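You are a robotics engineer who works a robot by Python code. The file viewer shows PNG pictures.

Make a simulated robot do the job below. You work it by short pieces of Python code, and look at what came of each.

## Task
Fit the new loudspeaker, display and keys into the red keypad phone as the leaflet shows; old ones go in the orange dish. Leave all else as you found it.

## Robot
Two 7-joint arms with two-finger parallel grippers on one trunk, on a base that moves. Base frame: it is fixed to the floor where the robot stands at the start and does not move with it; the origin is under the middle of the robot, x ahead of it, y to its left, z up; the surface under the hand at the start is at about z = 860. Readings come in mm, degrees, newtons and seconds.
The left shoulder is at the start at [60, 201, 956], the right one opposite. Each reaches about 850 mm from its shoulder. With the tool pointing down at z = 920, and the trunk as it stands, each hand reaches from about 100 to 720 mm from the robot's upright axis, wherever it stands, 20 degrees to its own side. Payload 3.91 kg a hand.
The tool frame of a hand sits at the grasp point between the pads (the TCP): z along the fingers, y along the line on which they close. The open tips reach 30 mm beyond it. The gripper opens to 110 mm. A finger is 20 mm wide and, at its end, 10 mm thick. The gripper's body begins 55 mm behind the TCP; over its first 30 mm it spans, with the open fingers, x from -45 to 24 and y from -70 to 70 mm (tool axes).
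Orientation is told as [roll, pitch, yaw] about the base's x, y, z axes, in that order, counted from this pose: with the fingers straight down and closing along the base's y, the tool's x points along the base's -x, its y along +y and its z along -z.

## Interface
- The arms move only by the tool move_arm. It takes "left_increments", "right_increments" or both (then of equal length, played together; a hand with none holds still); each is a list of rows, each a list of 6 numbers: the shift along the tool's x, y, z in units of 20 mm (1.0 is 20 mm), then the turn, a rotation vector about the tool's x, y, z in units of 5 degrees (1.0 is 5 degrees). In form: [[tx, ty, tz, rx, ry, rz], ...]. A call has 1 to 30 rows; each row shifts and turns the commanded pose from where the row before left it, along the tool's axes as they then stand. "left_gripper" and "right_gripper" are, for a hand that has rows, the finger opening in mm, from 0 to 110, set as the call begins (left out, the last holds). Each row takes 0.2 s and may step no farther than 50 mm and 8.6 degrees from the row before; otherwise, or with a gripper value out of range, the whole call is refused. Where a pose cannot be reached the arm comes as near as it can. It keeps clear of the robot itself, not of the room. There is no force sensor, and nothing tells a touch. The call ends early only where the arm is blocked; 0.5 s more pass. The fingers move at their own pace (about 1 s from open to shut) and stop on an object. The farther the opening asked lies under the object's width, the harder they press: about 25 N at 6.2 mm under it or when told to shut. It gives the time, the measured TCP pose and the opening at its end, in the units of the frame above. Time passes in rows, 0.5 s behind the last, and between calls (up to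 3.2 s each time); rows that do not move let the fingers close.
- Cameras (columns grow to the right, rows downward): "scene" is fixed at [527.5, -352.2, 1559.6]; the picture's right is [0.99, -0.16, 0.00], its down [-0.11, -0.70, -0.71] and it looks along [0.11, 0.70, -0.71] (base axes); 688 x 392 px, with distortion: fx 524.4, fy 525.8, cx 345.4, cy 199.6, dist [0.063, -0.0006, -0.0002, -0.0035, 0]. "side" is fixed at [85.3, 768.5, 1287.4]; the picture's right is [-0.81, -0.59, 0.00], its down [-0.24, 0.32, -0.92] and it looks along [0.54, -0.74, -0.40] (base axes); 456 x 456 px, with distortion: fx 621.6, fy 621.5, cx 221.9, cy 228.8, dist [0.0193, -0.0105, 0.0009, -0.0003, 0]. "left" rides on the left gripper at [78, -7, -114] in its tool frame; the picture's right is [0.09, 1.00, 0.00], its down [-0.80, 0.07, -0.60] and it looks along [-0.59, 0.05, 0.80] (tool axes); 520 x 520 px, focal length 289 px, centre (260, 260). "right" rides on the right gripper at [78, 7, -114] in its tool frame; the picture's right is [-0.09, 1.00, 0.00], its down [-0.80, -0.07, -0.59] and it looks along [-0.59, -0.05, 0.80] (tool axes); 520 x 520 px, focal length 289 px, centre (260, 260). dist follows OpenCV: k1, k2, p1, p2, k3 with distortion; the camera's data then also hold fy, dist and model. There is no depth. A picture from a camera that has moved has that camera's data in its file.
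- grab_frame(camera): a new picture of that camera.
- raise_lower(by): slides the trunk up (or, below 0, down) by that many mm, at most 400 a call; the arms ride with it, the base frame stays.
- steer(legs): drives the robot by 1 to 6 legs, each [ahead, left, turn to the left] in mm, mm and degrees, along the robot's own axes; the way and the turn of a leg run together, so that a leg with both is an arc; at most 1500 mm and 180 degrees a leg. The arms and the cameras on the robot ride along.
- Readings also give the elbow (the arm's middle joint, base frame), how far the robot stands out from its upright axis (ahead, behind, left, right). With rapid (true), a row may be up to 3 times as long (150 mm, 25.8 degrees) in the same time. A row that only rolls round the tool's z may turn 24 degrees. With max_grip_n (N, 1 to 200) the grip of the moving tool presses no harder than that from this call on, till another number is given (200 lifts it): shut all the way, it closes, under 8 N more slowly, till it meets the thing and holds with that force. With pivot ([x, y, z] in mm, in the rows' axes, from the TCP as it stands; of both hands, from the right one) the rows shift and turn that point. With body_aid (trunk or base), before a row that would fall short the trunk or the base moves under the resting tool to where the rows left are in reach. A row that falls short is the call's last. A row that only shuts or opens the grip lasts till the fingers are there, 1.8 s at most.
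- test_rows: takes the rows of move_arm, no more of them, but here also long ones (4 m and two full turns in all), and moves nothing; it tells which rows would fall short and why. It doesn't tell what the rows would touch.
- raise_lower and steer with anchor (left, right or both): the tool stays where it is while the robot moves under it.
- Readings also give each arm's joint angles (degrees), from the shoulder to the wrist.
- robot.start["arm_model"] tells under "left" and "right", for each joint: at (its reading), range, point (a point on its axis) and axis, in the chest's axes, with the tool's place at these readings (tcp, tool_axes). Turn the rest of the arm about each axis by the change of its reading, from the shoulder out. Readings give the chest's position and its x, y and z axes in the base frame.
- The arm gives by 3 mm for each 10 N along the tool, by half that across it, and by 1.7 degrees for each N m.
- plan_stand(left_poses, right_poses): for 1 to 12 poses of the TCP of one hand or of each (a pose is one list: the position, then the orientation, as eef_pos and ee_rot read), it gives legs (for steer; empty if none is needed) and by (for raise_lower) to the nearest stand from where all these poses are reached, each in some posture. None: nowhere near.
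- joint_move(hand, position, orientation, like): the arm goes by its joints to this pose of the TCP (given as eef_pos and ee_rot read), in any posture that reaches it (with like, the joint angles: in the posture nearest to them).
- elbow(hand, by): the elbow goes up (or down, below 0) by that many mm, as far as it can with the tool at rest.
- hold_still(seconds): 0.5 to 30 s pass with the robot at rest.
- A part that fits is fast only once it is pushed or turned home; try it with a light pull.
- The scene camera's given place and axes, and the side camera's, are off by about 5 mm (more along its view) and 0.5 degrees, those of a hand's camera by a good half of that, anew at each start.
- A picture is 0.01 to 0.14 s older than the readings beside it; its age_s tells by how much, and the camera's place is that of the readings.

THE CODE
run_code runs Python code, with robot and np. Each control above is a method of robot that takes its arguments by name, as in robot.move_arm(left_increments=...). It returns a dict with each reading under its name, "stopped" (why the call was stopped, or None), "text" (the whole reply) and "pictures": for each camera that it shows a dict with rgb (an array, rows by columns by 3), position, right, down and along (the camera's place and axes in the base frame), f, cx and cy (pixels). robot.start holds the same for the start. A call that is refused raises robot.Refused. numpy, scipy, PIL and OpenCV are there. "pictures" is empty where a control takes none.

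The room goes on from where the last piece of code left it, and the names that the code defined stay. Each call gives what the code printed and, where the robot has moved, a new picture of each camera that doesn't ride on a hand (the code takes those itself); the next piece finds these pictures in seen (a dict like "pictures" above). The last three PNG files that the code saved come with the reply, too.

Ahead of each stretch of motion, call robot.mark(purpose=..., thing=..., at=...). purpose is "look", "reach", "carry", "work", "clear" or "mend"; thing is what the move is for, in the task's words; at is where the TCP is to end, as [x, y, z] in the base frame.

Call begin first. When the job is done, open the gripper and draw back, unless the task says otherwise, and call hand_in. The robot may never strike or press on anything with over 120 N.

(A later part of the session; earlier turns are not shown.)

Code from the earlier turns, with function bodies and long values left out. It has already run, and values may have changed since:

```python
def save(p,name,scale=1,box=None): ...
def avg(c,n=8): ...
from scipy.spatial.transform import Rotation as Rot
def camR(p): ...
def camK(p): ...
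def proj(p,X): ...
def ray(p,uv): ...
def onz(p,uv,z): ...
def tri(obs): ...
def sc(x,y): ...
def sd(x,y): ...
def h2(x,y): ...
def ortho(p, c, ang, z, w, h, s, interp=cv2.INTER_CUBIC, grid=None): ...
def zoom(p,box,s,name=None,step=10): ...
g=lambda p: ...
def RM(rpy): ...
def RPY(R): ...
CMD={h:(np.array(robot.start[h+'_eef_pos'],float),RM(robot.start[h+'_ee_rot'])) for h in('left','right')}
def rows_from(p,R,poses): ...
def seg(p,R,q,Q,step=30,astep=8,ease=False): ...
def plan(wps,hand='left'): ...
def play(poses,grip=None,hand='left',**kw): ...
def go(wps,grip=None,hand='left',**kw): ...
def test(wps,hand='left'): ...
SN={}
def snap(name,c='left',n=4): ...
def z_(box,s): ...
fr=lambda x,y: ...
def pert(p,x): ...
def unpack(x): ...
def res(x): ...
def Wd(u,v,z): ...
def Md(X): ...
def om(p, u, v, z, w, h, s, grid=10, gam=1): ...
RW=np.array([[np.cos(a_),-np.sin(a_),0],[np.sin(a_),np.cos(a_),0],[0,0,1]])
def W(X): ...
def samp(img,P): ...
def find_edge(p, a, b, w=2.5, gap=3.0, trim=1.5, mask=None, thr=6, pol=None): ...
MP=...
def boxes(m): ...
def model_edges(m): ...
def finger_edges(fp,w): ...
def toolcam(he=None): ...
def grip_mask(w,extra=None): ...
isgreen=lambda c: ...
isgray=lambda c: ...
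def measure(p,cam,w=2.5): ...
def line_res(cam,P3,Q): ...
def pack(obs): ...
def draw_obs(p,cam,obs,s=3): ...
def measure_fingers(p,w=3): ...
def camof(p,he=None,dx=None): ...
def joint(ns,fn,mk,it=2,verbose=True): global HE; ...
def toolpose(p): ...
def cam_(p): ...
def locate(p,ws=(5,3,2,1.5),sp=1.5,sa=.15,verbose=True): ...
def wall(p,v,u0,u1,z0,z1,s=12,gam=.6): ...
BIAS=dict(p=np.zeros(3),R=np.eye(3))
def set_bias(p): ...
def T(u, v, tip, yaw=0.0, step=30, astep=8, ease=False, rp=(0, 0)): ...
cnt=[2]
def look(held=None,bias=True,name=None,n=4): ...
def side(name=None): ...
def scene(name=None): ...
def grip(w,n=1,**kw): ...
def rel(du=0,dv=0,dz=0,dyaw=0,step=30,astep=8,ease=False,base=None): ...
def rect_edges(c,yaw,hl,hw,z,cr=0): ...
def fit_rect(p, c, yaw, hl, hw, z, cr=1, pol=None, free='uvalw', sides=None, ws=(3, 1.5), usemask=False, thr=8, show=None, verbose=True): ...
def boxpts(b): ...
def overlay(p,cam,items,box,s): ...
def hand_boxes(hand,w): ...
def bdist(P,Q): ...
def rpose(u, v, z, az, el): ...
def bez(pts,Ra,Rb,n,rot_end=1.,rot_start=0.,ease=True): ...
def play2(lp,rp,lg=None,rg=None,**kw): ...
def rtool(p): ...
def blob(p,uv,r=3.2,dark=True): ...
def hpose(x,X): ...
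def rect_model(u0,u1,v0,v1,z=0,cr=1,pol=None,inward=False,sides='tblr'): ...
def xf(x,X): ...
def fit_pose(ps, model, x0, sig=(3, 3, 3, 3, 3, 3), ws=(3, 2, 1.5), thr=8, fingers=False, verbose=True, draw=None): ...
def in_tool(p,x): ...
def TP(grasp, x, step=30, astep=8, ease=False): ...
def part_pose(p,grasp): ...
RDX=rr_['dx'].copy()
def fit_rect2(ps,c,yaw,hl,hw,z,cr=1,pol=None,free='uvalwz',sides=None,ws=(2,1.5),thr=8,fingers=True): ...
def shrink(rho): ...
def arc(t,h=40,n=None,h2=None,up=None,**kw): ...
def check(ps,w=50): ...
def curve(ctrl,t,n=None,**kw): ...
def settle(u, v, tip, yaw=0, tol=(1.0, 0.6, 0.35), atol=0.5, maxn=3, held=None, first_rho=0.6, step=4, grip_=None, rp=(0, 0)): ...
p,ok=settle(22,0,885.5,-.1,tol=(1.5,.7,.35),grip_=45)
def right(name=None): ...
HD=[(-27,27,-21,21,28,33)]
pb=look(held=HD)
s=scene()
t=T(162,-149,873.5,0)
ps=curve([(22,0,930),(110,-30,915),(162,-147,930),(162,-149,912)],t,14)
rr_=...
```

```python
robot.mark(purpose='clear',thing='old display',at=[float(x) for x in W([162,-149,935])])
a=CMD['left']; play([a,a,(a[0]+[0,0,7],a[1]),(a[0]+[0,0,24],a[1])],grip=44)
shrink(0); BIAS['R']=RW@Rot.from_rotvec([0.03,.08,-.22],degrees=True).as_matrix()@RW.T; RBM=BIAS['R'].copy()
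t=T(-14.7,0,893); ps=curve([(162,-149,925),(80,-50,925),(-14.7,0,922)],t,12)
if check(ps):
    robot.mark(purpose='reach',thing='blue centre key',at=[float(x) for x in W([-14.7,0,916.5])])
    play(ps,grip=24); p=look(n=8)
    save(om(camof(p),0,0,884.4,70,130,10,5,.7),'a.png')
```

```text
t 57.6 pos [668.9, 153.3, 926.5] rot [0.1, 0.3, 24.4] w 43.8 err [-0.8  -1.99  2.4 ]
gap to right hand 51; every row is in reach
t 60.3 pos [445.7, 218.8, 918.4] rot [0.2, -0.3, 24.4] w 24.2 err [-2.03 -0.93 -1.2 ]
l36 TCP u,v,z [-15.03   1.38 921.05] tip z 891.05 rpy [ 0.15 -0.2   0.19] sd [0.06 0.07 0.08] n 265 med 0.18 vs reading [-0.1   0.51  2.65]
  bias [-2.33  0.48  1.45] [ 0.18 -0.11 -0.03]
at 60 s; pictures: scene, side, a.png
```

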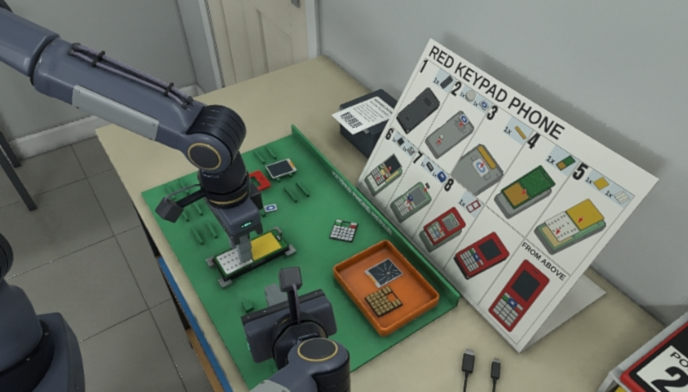

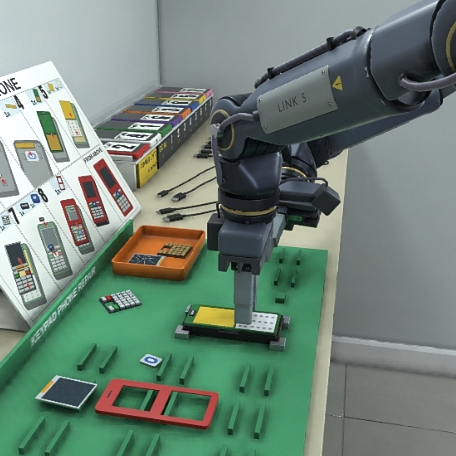

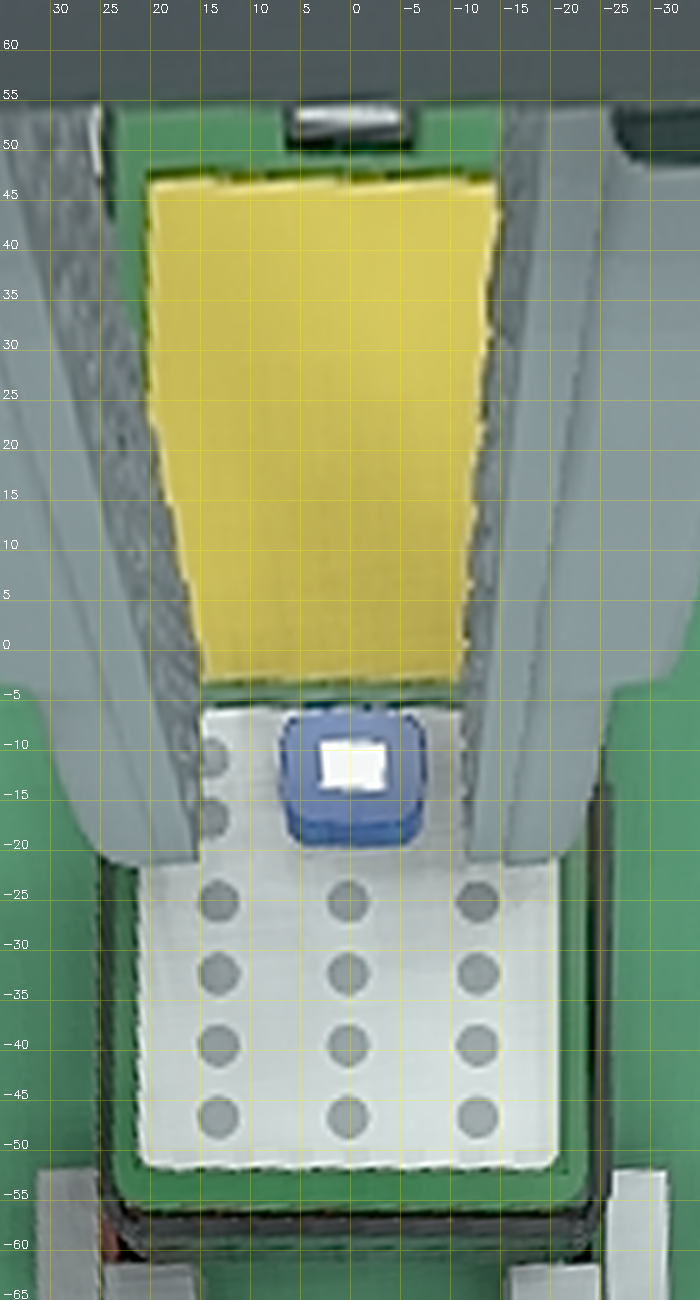

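```python
p,ok=settle(-14.7,-.4,886.8,0,tol=(1.5,1.,.8),atol=1,grip_=21)
if ok:
    grip(0,max_grip_n=9); pa=look(bias=False)
    robot.mark(purpose='carry',thing='blue centre key: set it aside on the mat',at=[float(x) for x in W([2,56,900])])
    go([rel(dz=5,step=2)]); pb=look(); rr_=right()
    save(np.hstack([om(camof(q),-15,0,884.4,60,70,12,5,.7) for q in(pa,pb)]),'a.png'); zoom(g(rr_),(165,75,350,195),7,'b.png')
```

```text
t 61.3 pos [446.5, 217.9, 916.1] rot [-0.3, 0.1, 24.2] w 20.7 err [-1.91 -0.78  1.53]
l37 TCP u,v,z [-14.58   0.05 917.75] tip z 887.75 rpy [-0.24  0.24 -0.1 ] sd [0.06 0.07 0.08] n 268 med 0.17 vs reading [-0.02  0.32  1.65]
  bias [-2.08  0.38  3.18] [-0.06  0.12 -0.13]
t 61.8 pos [445.7, 217.6, 916.4] rot [0.0, 0.0, 24.1] w 20.7 err [-2.69 -0.8   2.81]
l38 TCP u,v,z [-15.27  -0.64 917.11] tip z 887.11 rpy [ 0.12  0.   -0.08] sd [0.06 0.07 0.09] n 266 med 0.17 vs reading [ 0.15 -0.42  0.71]
  bias [-2.64 -0.05  3.52] [ 0.07  0.13 -0.2 ]
t 63.3 pos [445.8, 217.6, 916.6] rot [-0.1, -0.1, 24.1] w 13.4 err [-2.59 -0.8   3.01]
l39 TCP u,v,z [-15.27  -0.64 917.28] tip z 887.28 rpy [-0.05 -0.16 -0.04] sd [0.06 0.07 0.08] n 270 med 0.18 vs reading [ 0.05 -0.38  0.68]
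t 64.2 pos [446.1, 217.4, 921.5] rot [-0.1, -0.1, 24.1] w 13.4 err [-2.29 -1.    2.91]
l40 TCP u,v,z [-14.75  -0.88 922.7 ] tip z 892.70 rpy [-0.01 -0.03 -0.04] sd [0.07 0.07 0.08] n 267 med 0.17 vs reading [ 0.38 -0.31  1.2 ]
  bias [-2.12 -0.29  4.11] [-0.07  0.1  -0.16]
at 64 s; pictures: scene, side, a.png, b.png
```

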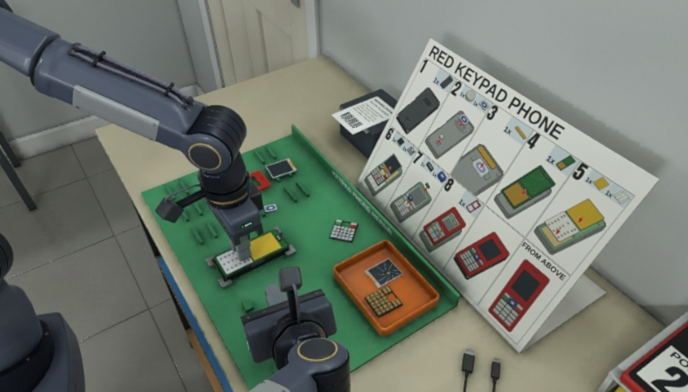

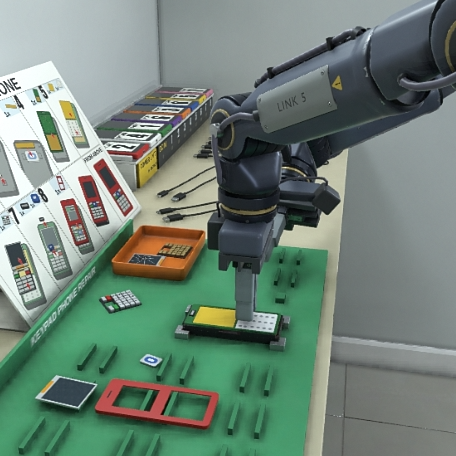

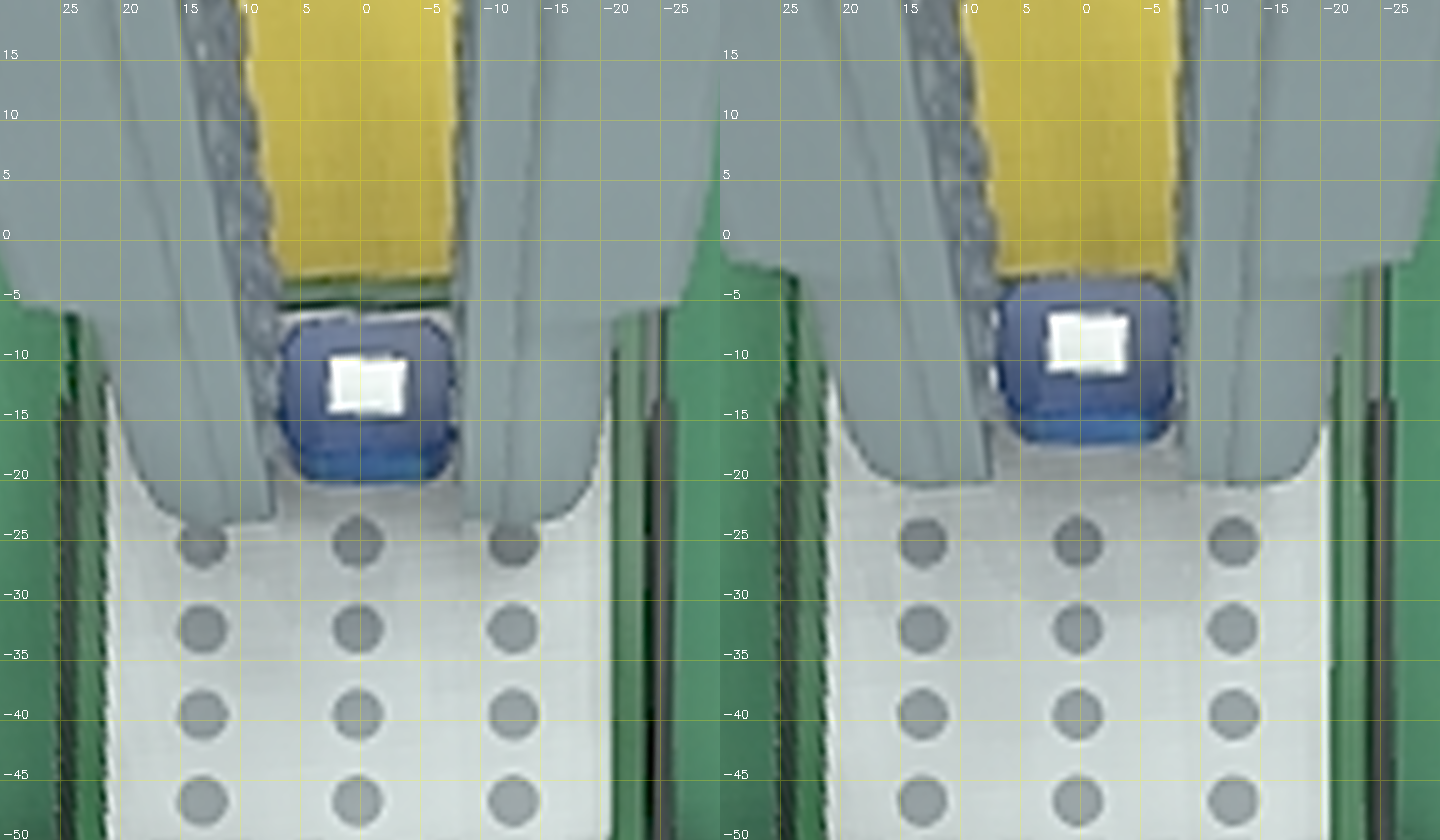

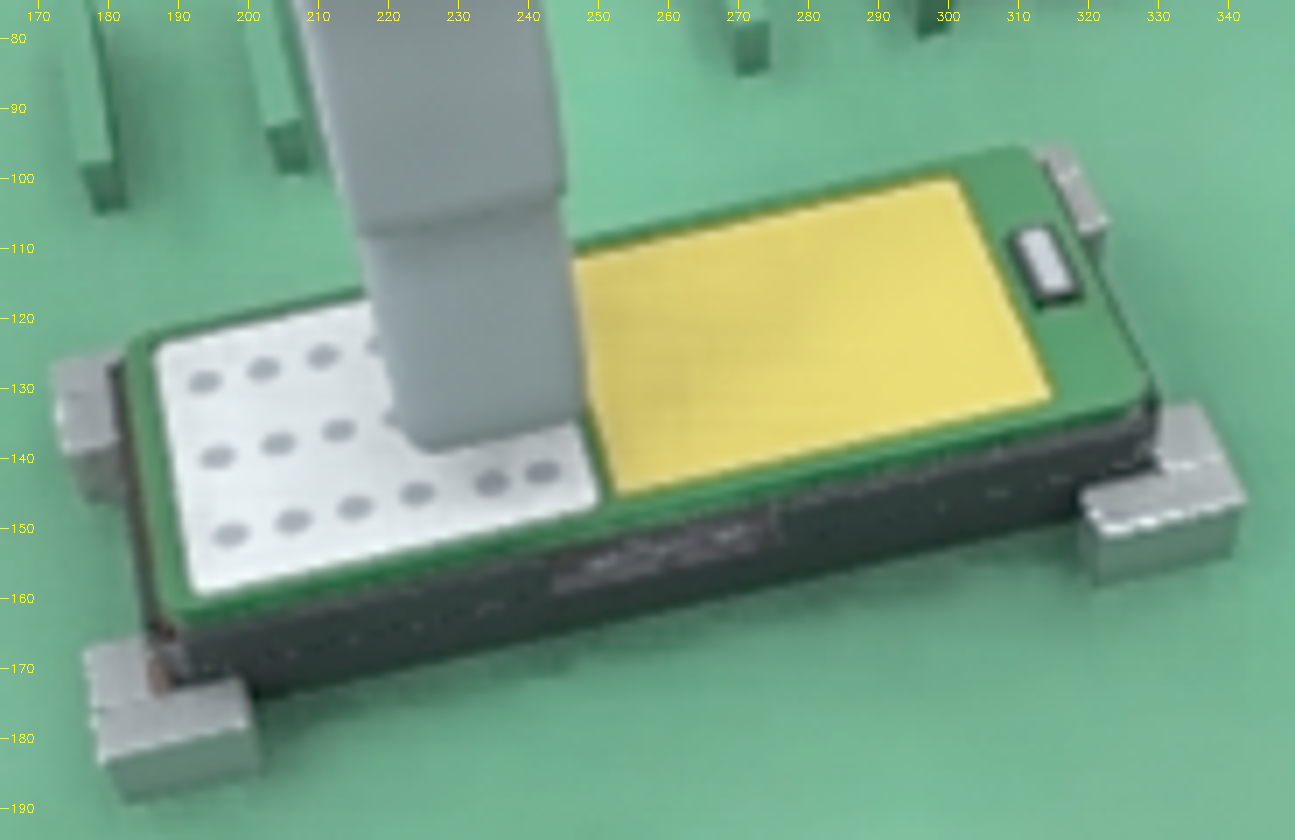

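```python
shrink(.2)
t=T(2,56,872.5); ps=curve([(-14.7,0,905),(2,56,910),(2,56,890)],t,7)
play(ps); p=look()
shrink(.7); go([T(2,56,869.7,0,2)]); p=look(bias=False); print(RW.T@(p['tool'][0]-CMD['left'][0]))
rr_=right(); zoom(g(rr_),(190,50,350,140),8,'b.png')
```

```text
t 66.1 pos [437.9, 275.8, 901.8] rot [-0.1, 0.0, 24.1] w 13.4 err [-2.43 -1.78  2.84]
l41 TCP u,v,z [  1.58  55.38 902.96] tip z 872.96 rpy [-0.05 -0.03 -0.03] sd [0.04 0.06 0.07] n 351 med 0.18 vs reading [ 0.5  -0.75  1.16]
  bias [-2.45 -1.39  4.  ] [-0.12  0.07 -0.19]
t 66.7 pos [438.9, 276.0, 899.7] rot [-0.1, -0.1, 24.3] w 13.4 err [-1.5  -2.13  3.82]
l42 TCP u,v,z [  2.55  55.92 900.44] tip z 870.44 rpy [-0.04  0.02 -0.03] sd [0.03 0.05 0.07] n 357 med 0.18 vs reading [0.47 0.01 0.74]
[-1.77 -1.33  4.56]
at 67 s; pictures: scene, side, b.png
```

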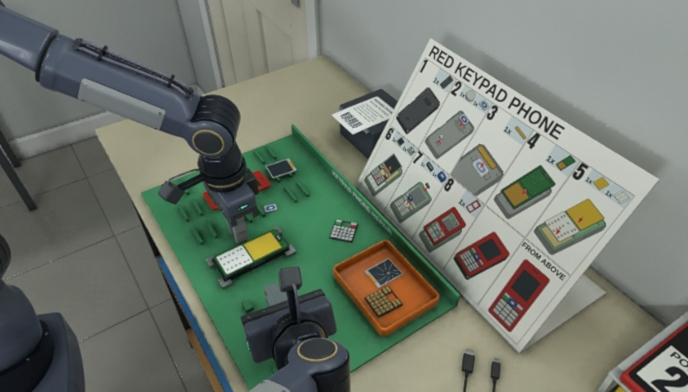

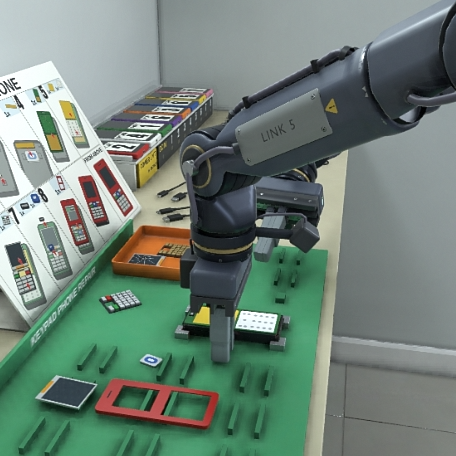

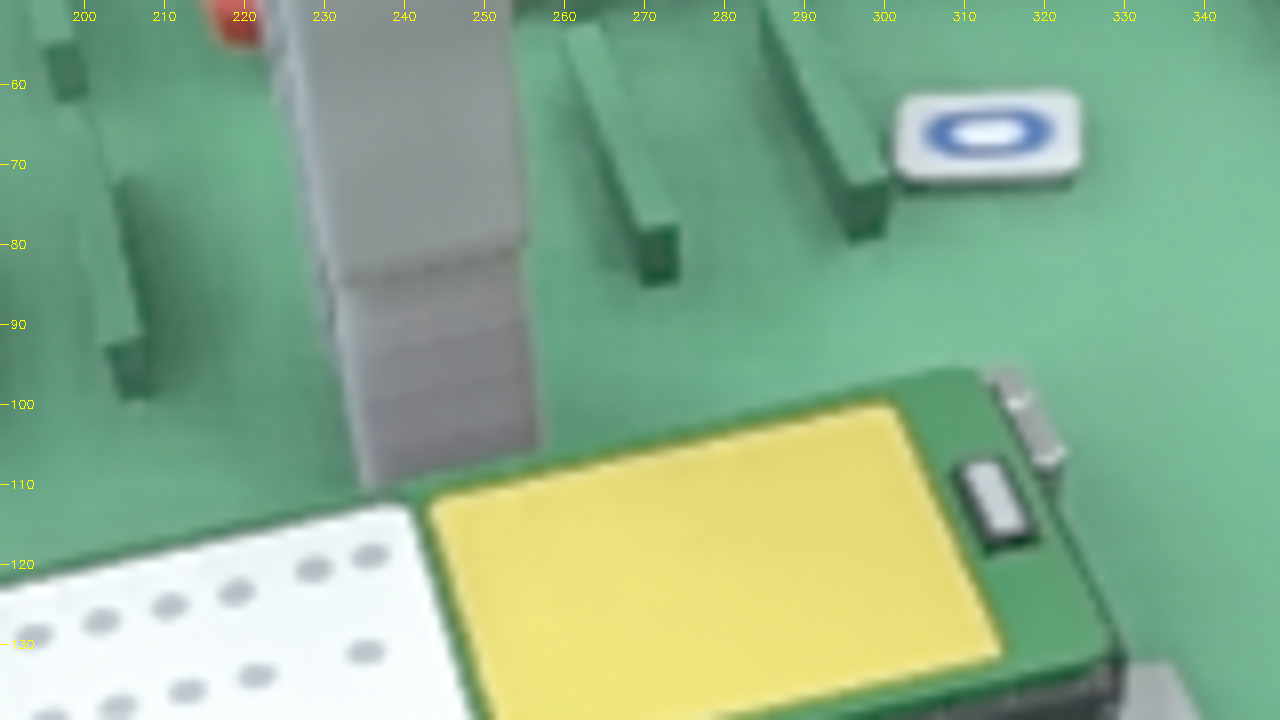

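```python
robot.mark(purpose='clear',thing='blue centre key',at=[float(x) for x in W([2,56,925])])
a=CMD['left']; play([a,a,(a[0]+[0,0,8],a[1]),(a[0]+[0,0,24],a[1])],grip=21)
robot.mark(purpose='reach',thing='main board',at=[float(x) for x in W([.5,0,911.5])])
shrink(.3); t=T(.5,0,893); ps=curve([(2,45,905),(.5,0,905)],t,6)
play(ps,grip=57); p=look(n=8); rr_=right()
save(om(camof(p),0,10,884.2,110,130,10,5,.7),'a.png')
R_=SN['r_noDisp']
print('board'); fit_rect2([p,R_],(.5,0),0,56.8,23.6,884.2,4,(0,-1,0),'uvalw',ws=(2,1.2),sides=['lrb','tb'])
print('dome'); fit_rect2([p],(-28.65,0),0,23,21,884.4,2,(-.7,-.3,-.6),'uvalw')
print('yellow'); fit_rect2([p,R_],(22,0),0,25,20,884.4,2,(-.8,-.5,0),'uvalwz')
print('earp'); fit_rect2([p,R_],(52.5,0),0,1.7,4.8,886.4,.3,(-.6,-.6,-.6),'uvalwz',ws=(1.5,1.2))
```

```text
t 68.3 pos [439.5, 275.9, 924.0] rot [-0.1, -0.1, 24.3] w 21.7 err [-0.9  -2.23  4.12]
t 69.9 pos [461.2, 223.6, 921.8] rot [0.0, 0.0, 24.3] w 56.4 err [-0.46 -2.43  2.33]
l43 TCP u,v,z [  0.63  -0.55 923.7 ] tip z 893.70 rpy [-0.02  0.05 -0.05] sd [0.06 0.06 0.08] n 311 med 0.18 vs reading [-0.55  0.48  1.9 ]
  bias [-1.96 -1.55  4.22] [-0.14  0.12 -0.24]
board
rect {'u': 0.9, 'v': -0.04, 'a': -0.14, 'l': 56.56, 'w': 23.66, 'z': 884.2} [(277, 0.12), (42, 0.15)]
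dome
rect {'u': -28.71, 'v': 0.2, 'a': -0.2, 'l': 22.97, 'w': 20.99, 'z': 884.4} [(203, 0.15)]
yellow
rect {'u': 21.91, 'v': 0.24, 'a': -0.04, 'l': 24.99, 'w': 19.95, 'z': 884.68} [(157, 0.15), (112, 0.13)]
earp
rect {'u': 51.98, 'v': 0.09, 'a': -0.5, 'l': 1.49, 'w': 5.04, 'z': 886.72} [(18, 0.19), (12, 0.05)]
at 70 s; pictures: scene, side, a.png
```

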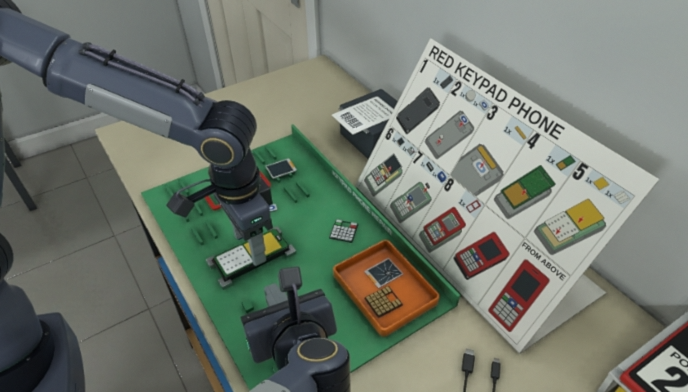

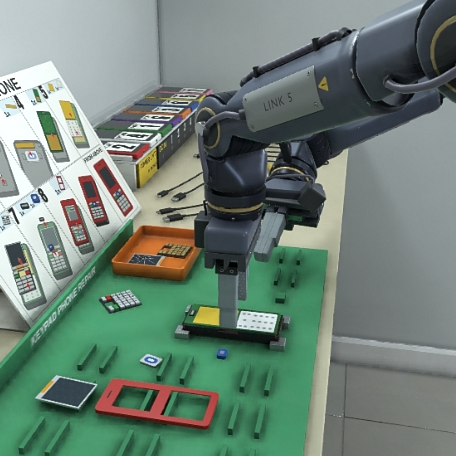

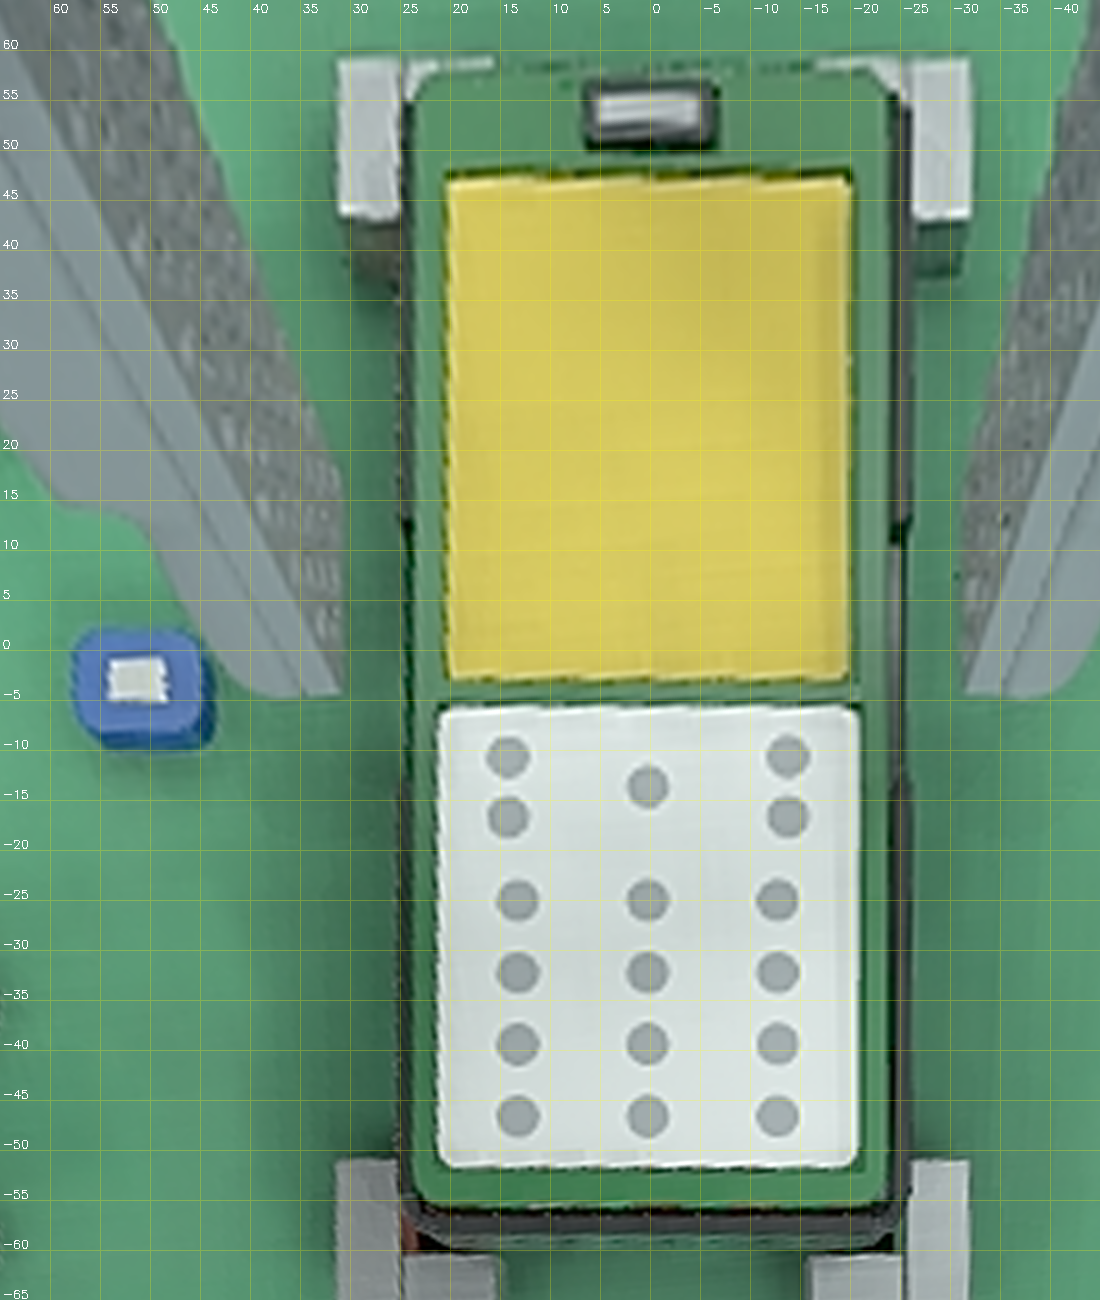

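```python
DOME=rect_model(-52.6,-6.6,-21,21,0,2,(-.7,-.3,-.6)); YEL=rect_model(-4,46,-20,20,.25,2,(-.8,-.5,0))
BOARD=DOME+YEL
xB0=fit_pose([p,R_],BOARD,[.9,.2,884.4,0,0,-.1])
p,ok=settle(.7,0,881.7,-.1,tol=(1.3,.8,.9),atol=.6,grip_=54)
if ok:
    grip(0,max_grip_n=16); pa=look(bias=False); xB1=fit_pose(pa,BOARD,xB0,fingers=True)
    robot.mark(purpose='work',thing='main board: lift it out',at=[float(x) for x in W([.7,0,916])])
    go([rel(dz=3.5,step=1.2)]); HB_=[(-58,58,-25,25,25,30)]; pb=look(held=HB_); rr_=right(); d=side()
    x=fit_pose(pb,BOARD,xB1+[0,0,pb['m'][0][2]-pa['m'][0][2],0,0,0],fingers=True)
    save(np.vstack([wall(rr_,-26,-65,65,866,900,13),wall(d,26,-65,65,866,900,13)]),'c.png')
```

```text
pose [  0.92   0.22 884.43   0.23   0.01   0.01] sd [0.03 0.03 0.04 0.11 0.07 0.05] [(266, 0.19), (163, 0.09)]
t 71.3 pos [459.4, 224.2, 909.3] rot [0.0, -0.3, 24.1] w 55.8 err [-2.22 -2.13  1.49]
l44 TCP u,v,z [  0.25   0.78 911.32] tip z 881.32 rpy [ 0.04 -0.2   0.  ] sd [0.05 0.05 0.08] n 283 med 0.17 vs reading [0.47 0.53 2.02]
  bias [-2.42 -0.51  3.51] [-0.1  -0.08 -0.14]
t 72.1 pos [459.5, 224.4, 909.6] rot [-0.1, -0.3, 24.1] w 46.9 err [-2.12 -1.93  1.79]
l45 TCP u,v,z [  0.35   1.   911.63] tip z 881.63 rpy [-0.04 -0.14 -0.  ] sd [0.05 0.06 0.08] n 292 med 0.18 vs reading [0.39 0.61 2.03]
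pose [  1.02   1.26 884.2   -0.07   0.12  -0.03] sd [0.05 0.03 0.1  0.31 0.11 0.04] [(278, 0.14)]
t 72.9 pos [459.8, 226.1, 913.0] rot [-0.1, -0.1, 24.3] w 46.9 err [-1.82 -0.23  1.69]
l46 TCP u,v,z [  0.52   1.97 915.17] tip z 885.17 rpy [ 0.06 -0.03  0.03] sd [0.06 0.06 0.08] n 301 med 0.18 vs reading [-0.4   0.15  2.17]
  bias [-2.16  0.68  3.86] [-0.07  0.09 -0.12]
pose [  1.13   2.27 887.72   0.07   0.22   0.  ] sd [0.05 0.03 0.1  0.31 0.11 0.04] [(278, 0.14)]
at 73 s; pictures: scene, side, c.png
```

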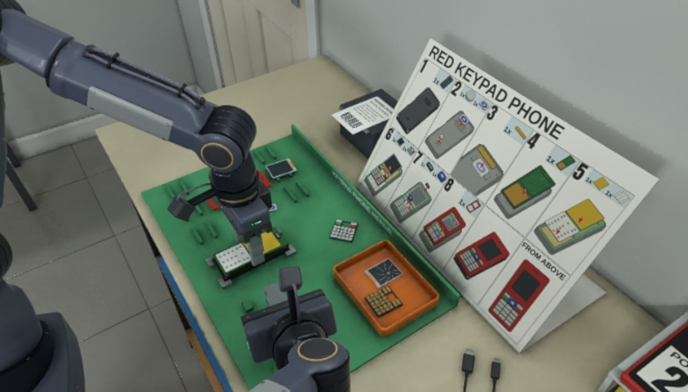

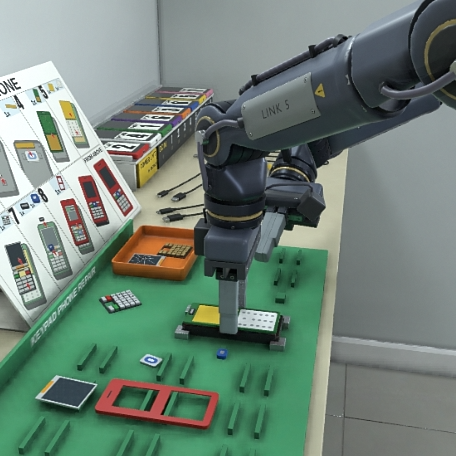

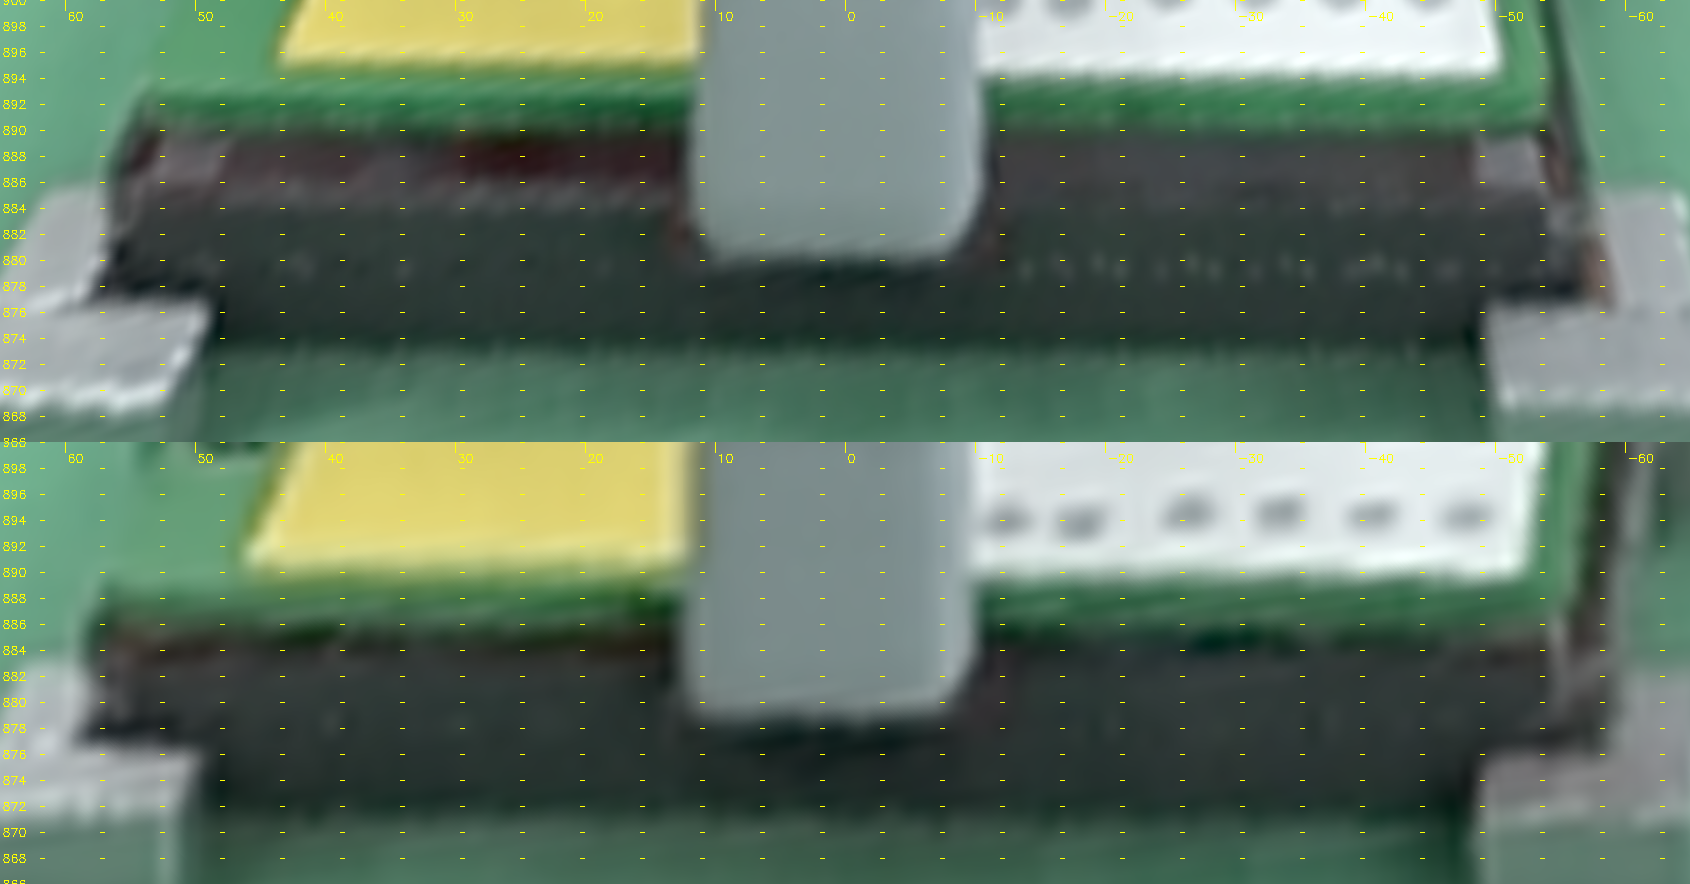

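```python
gB=in_tool(pb,x); print(gB[0])
robot.mark(purpose='carry',thing='main board: set it aside on the ribs',at=[float(x) for x in W([MP['u0'],MP['v0'],904])])
shrink(.3); t=TP(gB,[MP['u0'],MP['v0'],884,0,0,0]); ps=curve([(.5,2,905),(-44,95,905)],t,11)
play(ps); p=look(held=HB_); x=fit_pose(p,BOARD,part_pose(p,gB),fingers=True); gB=in_tool(p,x); print(gB[0])
rr_=right('r_open'); d=side()
zoom(g(rr_),(150,25,350,195),8,'b.png'); zoom(g(d),(165,285,320,400),9,'c.png'); save(g(p),'a.png',2.5,(0,0,520,330))
```

```text
[-0.6   0.27 27.44]
t 75.4 pos [380.5, 290.5, 910.0] rot [-0.1, -0.2, 24.3] w 46.9 err [-1.26 -2.92  2.1 ]
l47 TCP u,v,z [-45.42  93.46 912.04] tip z 882.04 rpy [-0.02 -0.12  0.  ] sd [0.09 0.13 0.12] n 205 med 0.19 vs reading [-0.01  0.59  2.04]
  bias [-2.35 -1.56  4.14] [-0.09  0.22 -0.14]
pose [-44.79  93.72 884.63  -0.08   0.13  -0.03] sd [0.05 0.03 0.1  0.31 0.11 0.05] [(278, 0.13)]
[-0.57  0.27 27.41]
at 75 s; pictures: scene, side, b.png, c.png, a.png
```

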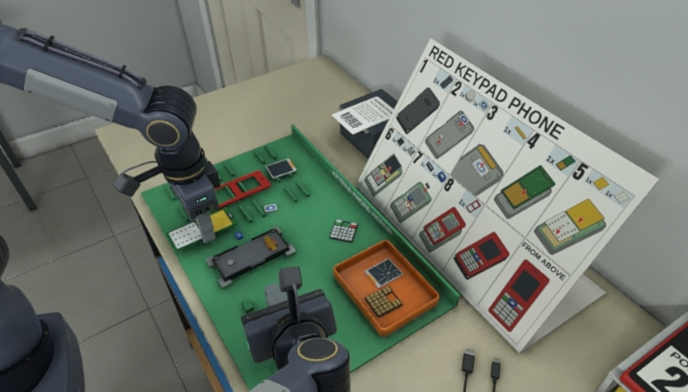

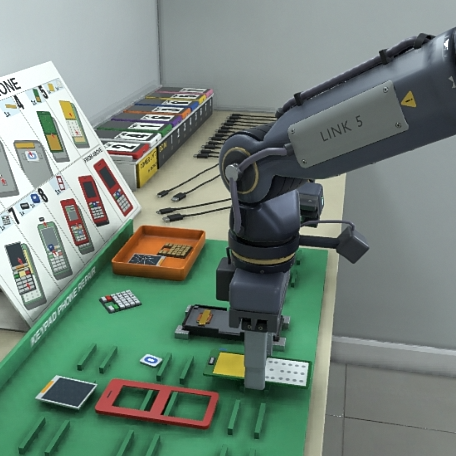

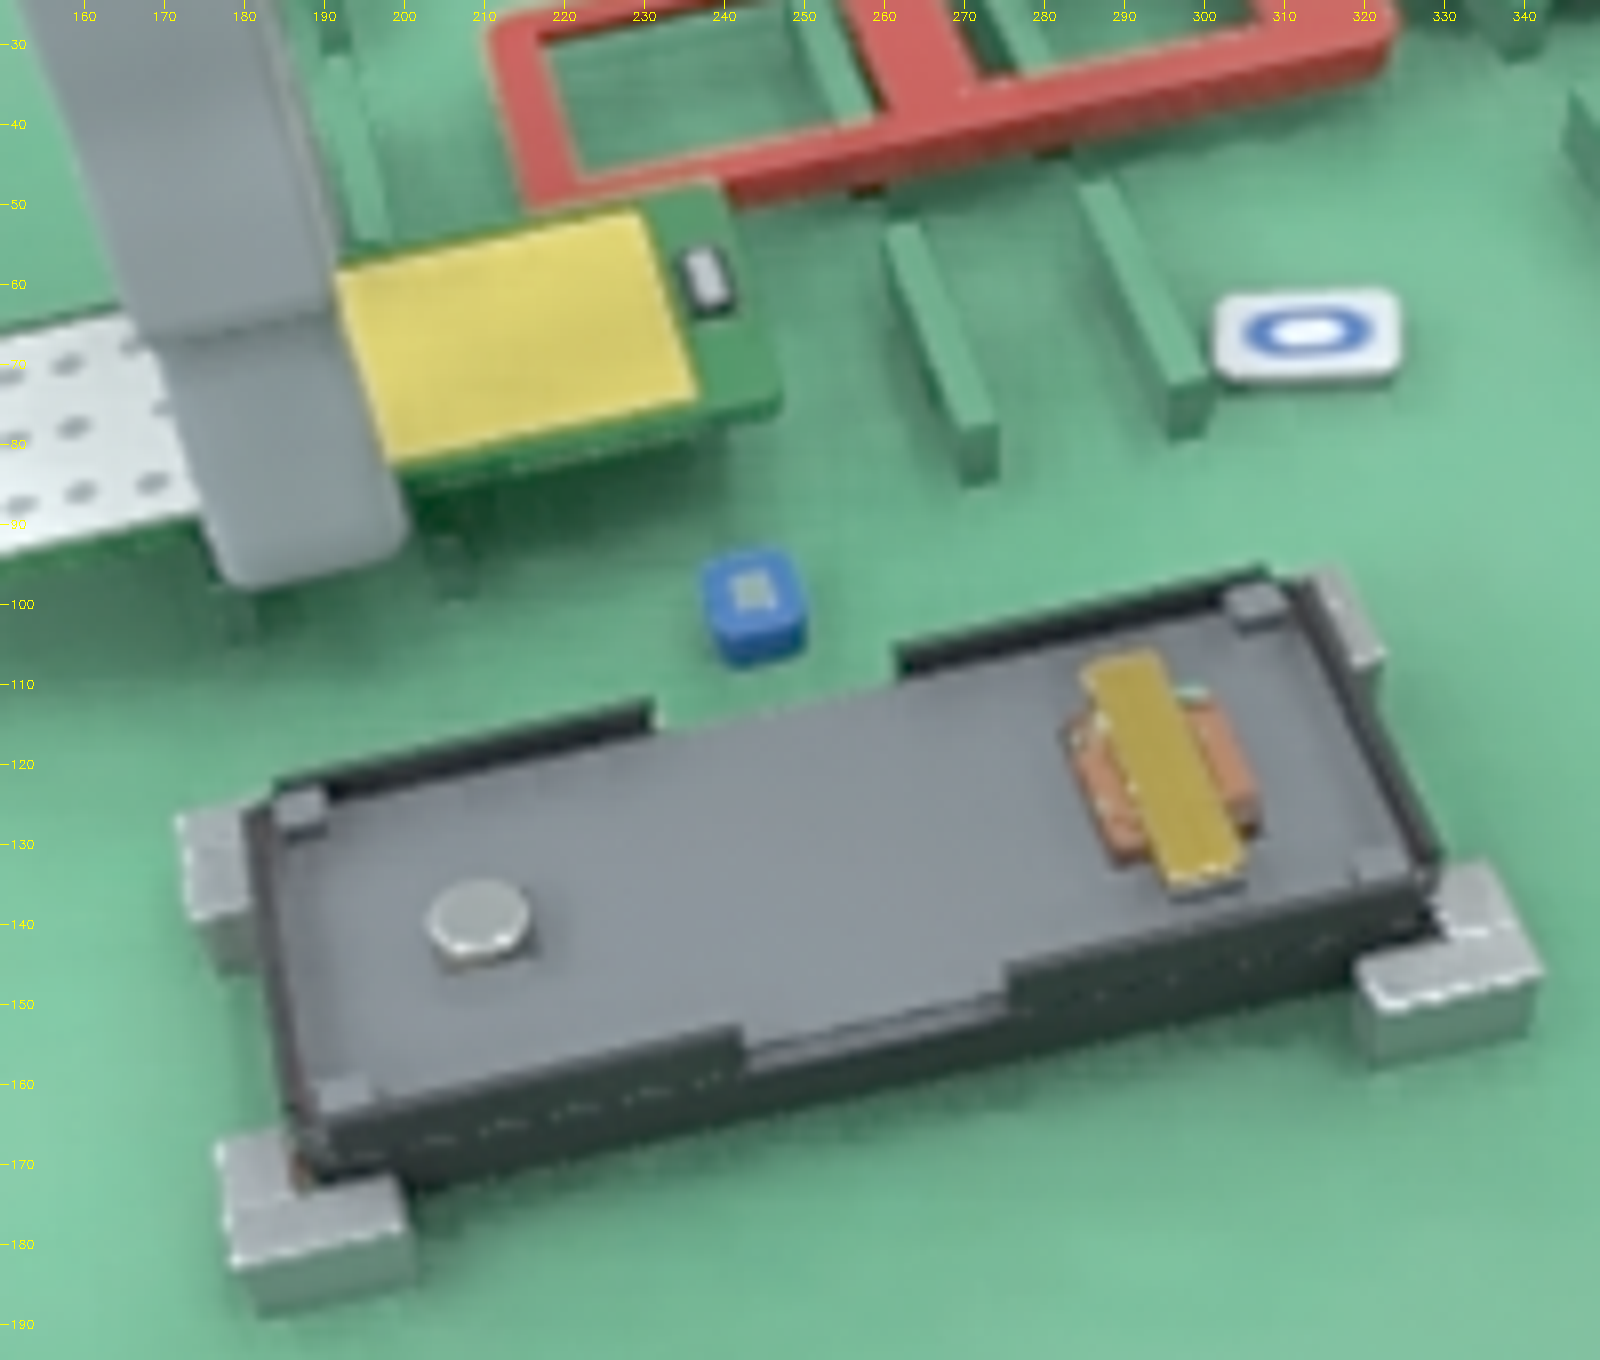

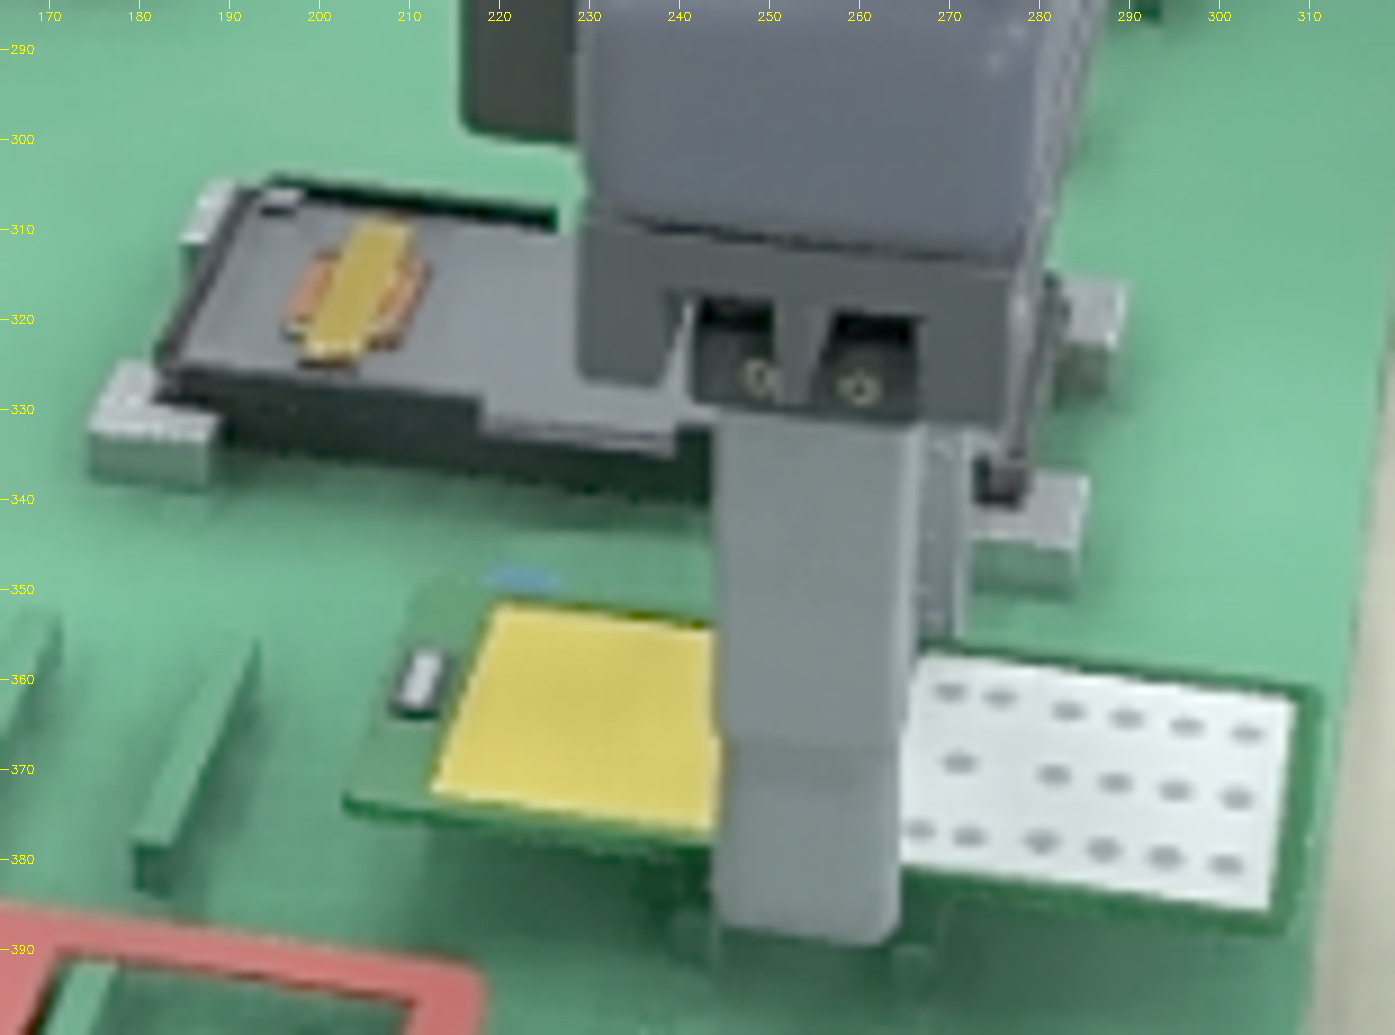

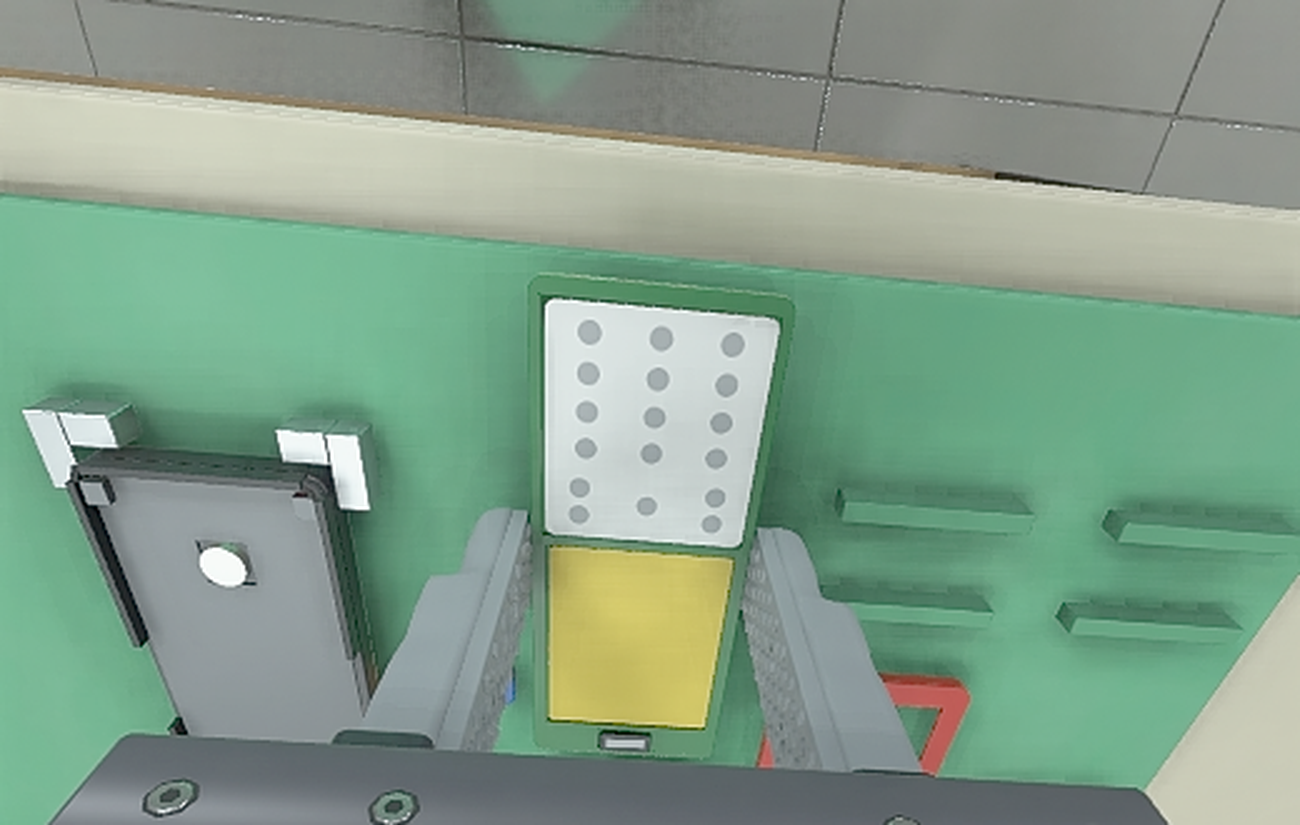

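```python
shrink(.6)
go([TP(gB,[MP['u0'],MP['v0'],876.2,0,0,0],2.5)])
p=look(held=HB_,bias=False); x=fit_pose(p,BOARD,part_pose(p,gB),fingers=True); print(RW.T@(p['tool'][0]-CMD['left'][0]))
s=scene(); R_=SN['r_open']
save(np.hstack([om(cam_(q),35,0,881,60,60,9,5,.7) for q in(R_,SN['d47'],s)]),'a.png')
```

```text
t 76.5 pos [379.8, 292.7, 903.3] rot [0.2, -0.5, 24.1] w 46.9 err [-1.79 -1.56  3.54]
l48 TCP u,v,z [-44.78  95.04 904.67] tip z 874.67 rpy [ 0.3  -0.45 -0.  ] sd [0.08 0.12 0.12] n 190 med 0.18 vs reading [ 0.38 -0.13  1.37]
pose [-43.96  95.45 877.25   0.25  -0.19  -0.03] sd [0.05 0.03 0.1  0.31 0.11 0.05] [(278, 0.14)]
[-1.89 -0.83  4.91]
at 76 s; pictures: scene, side, a.png
```

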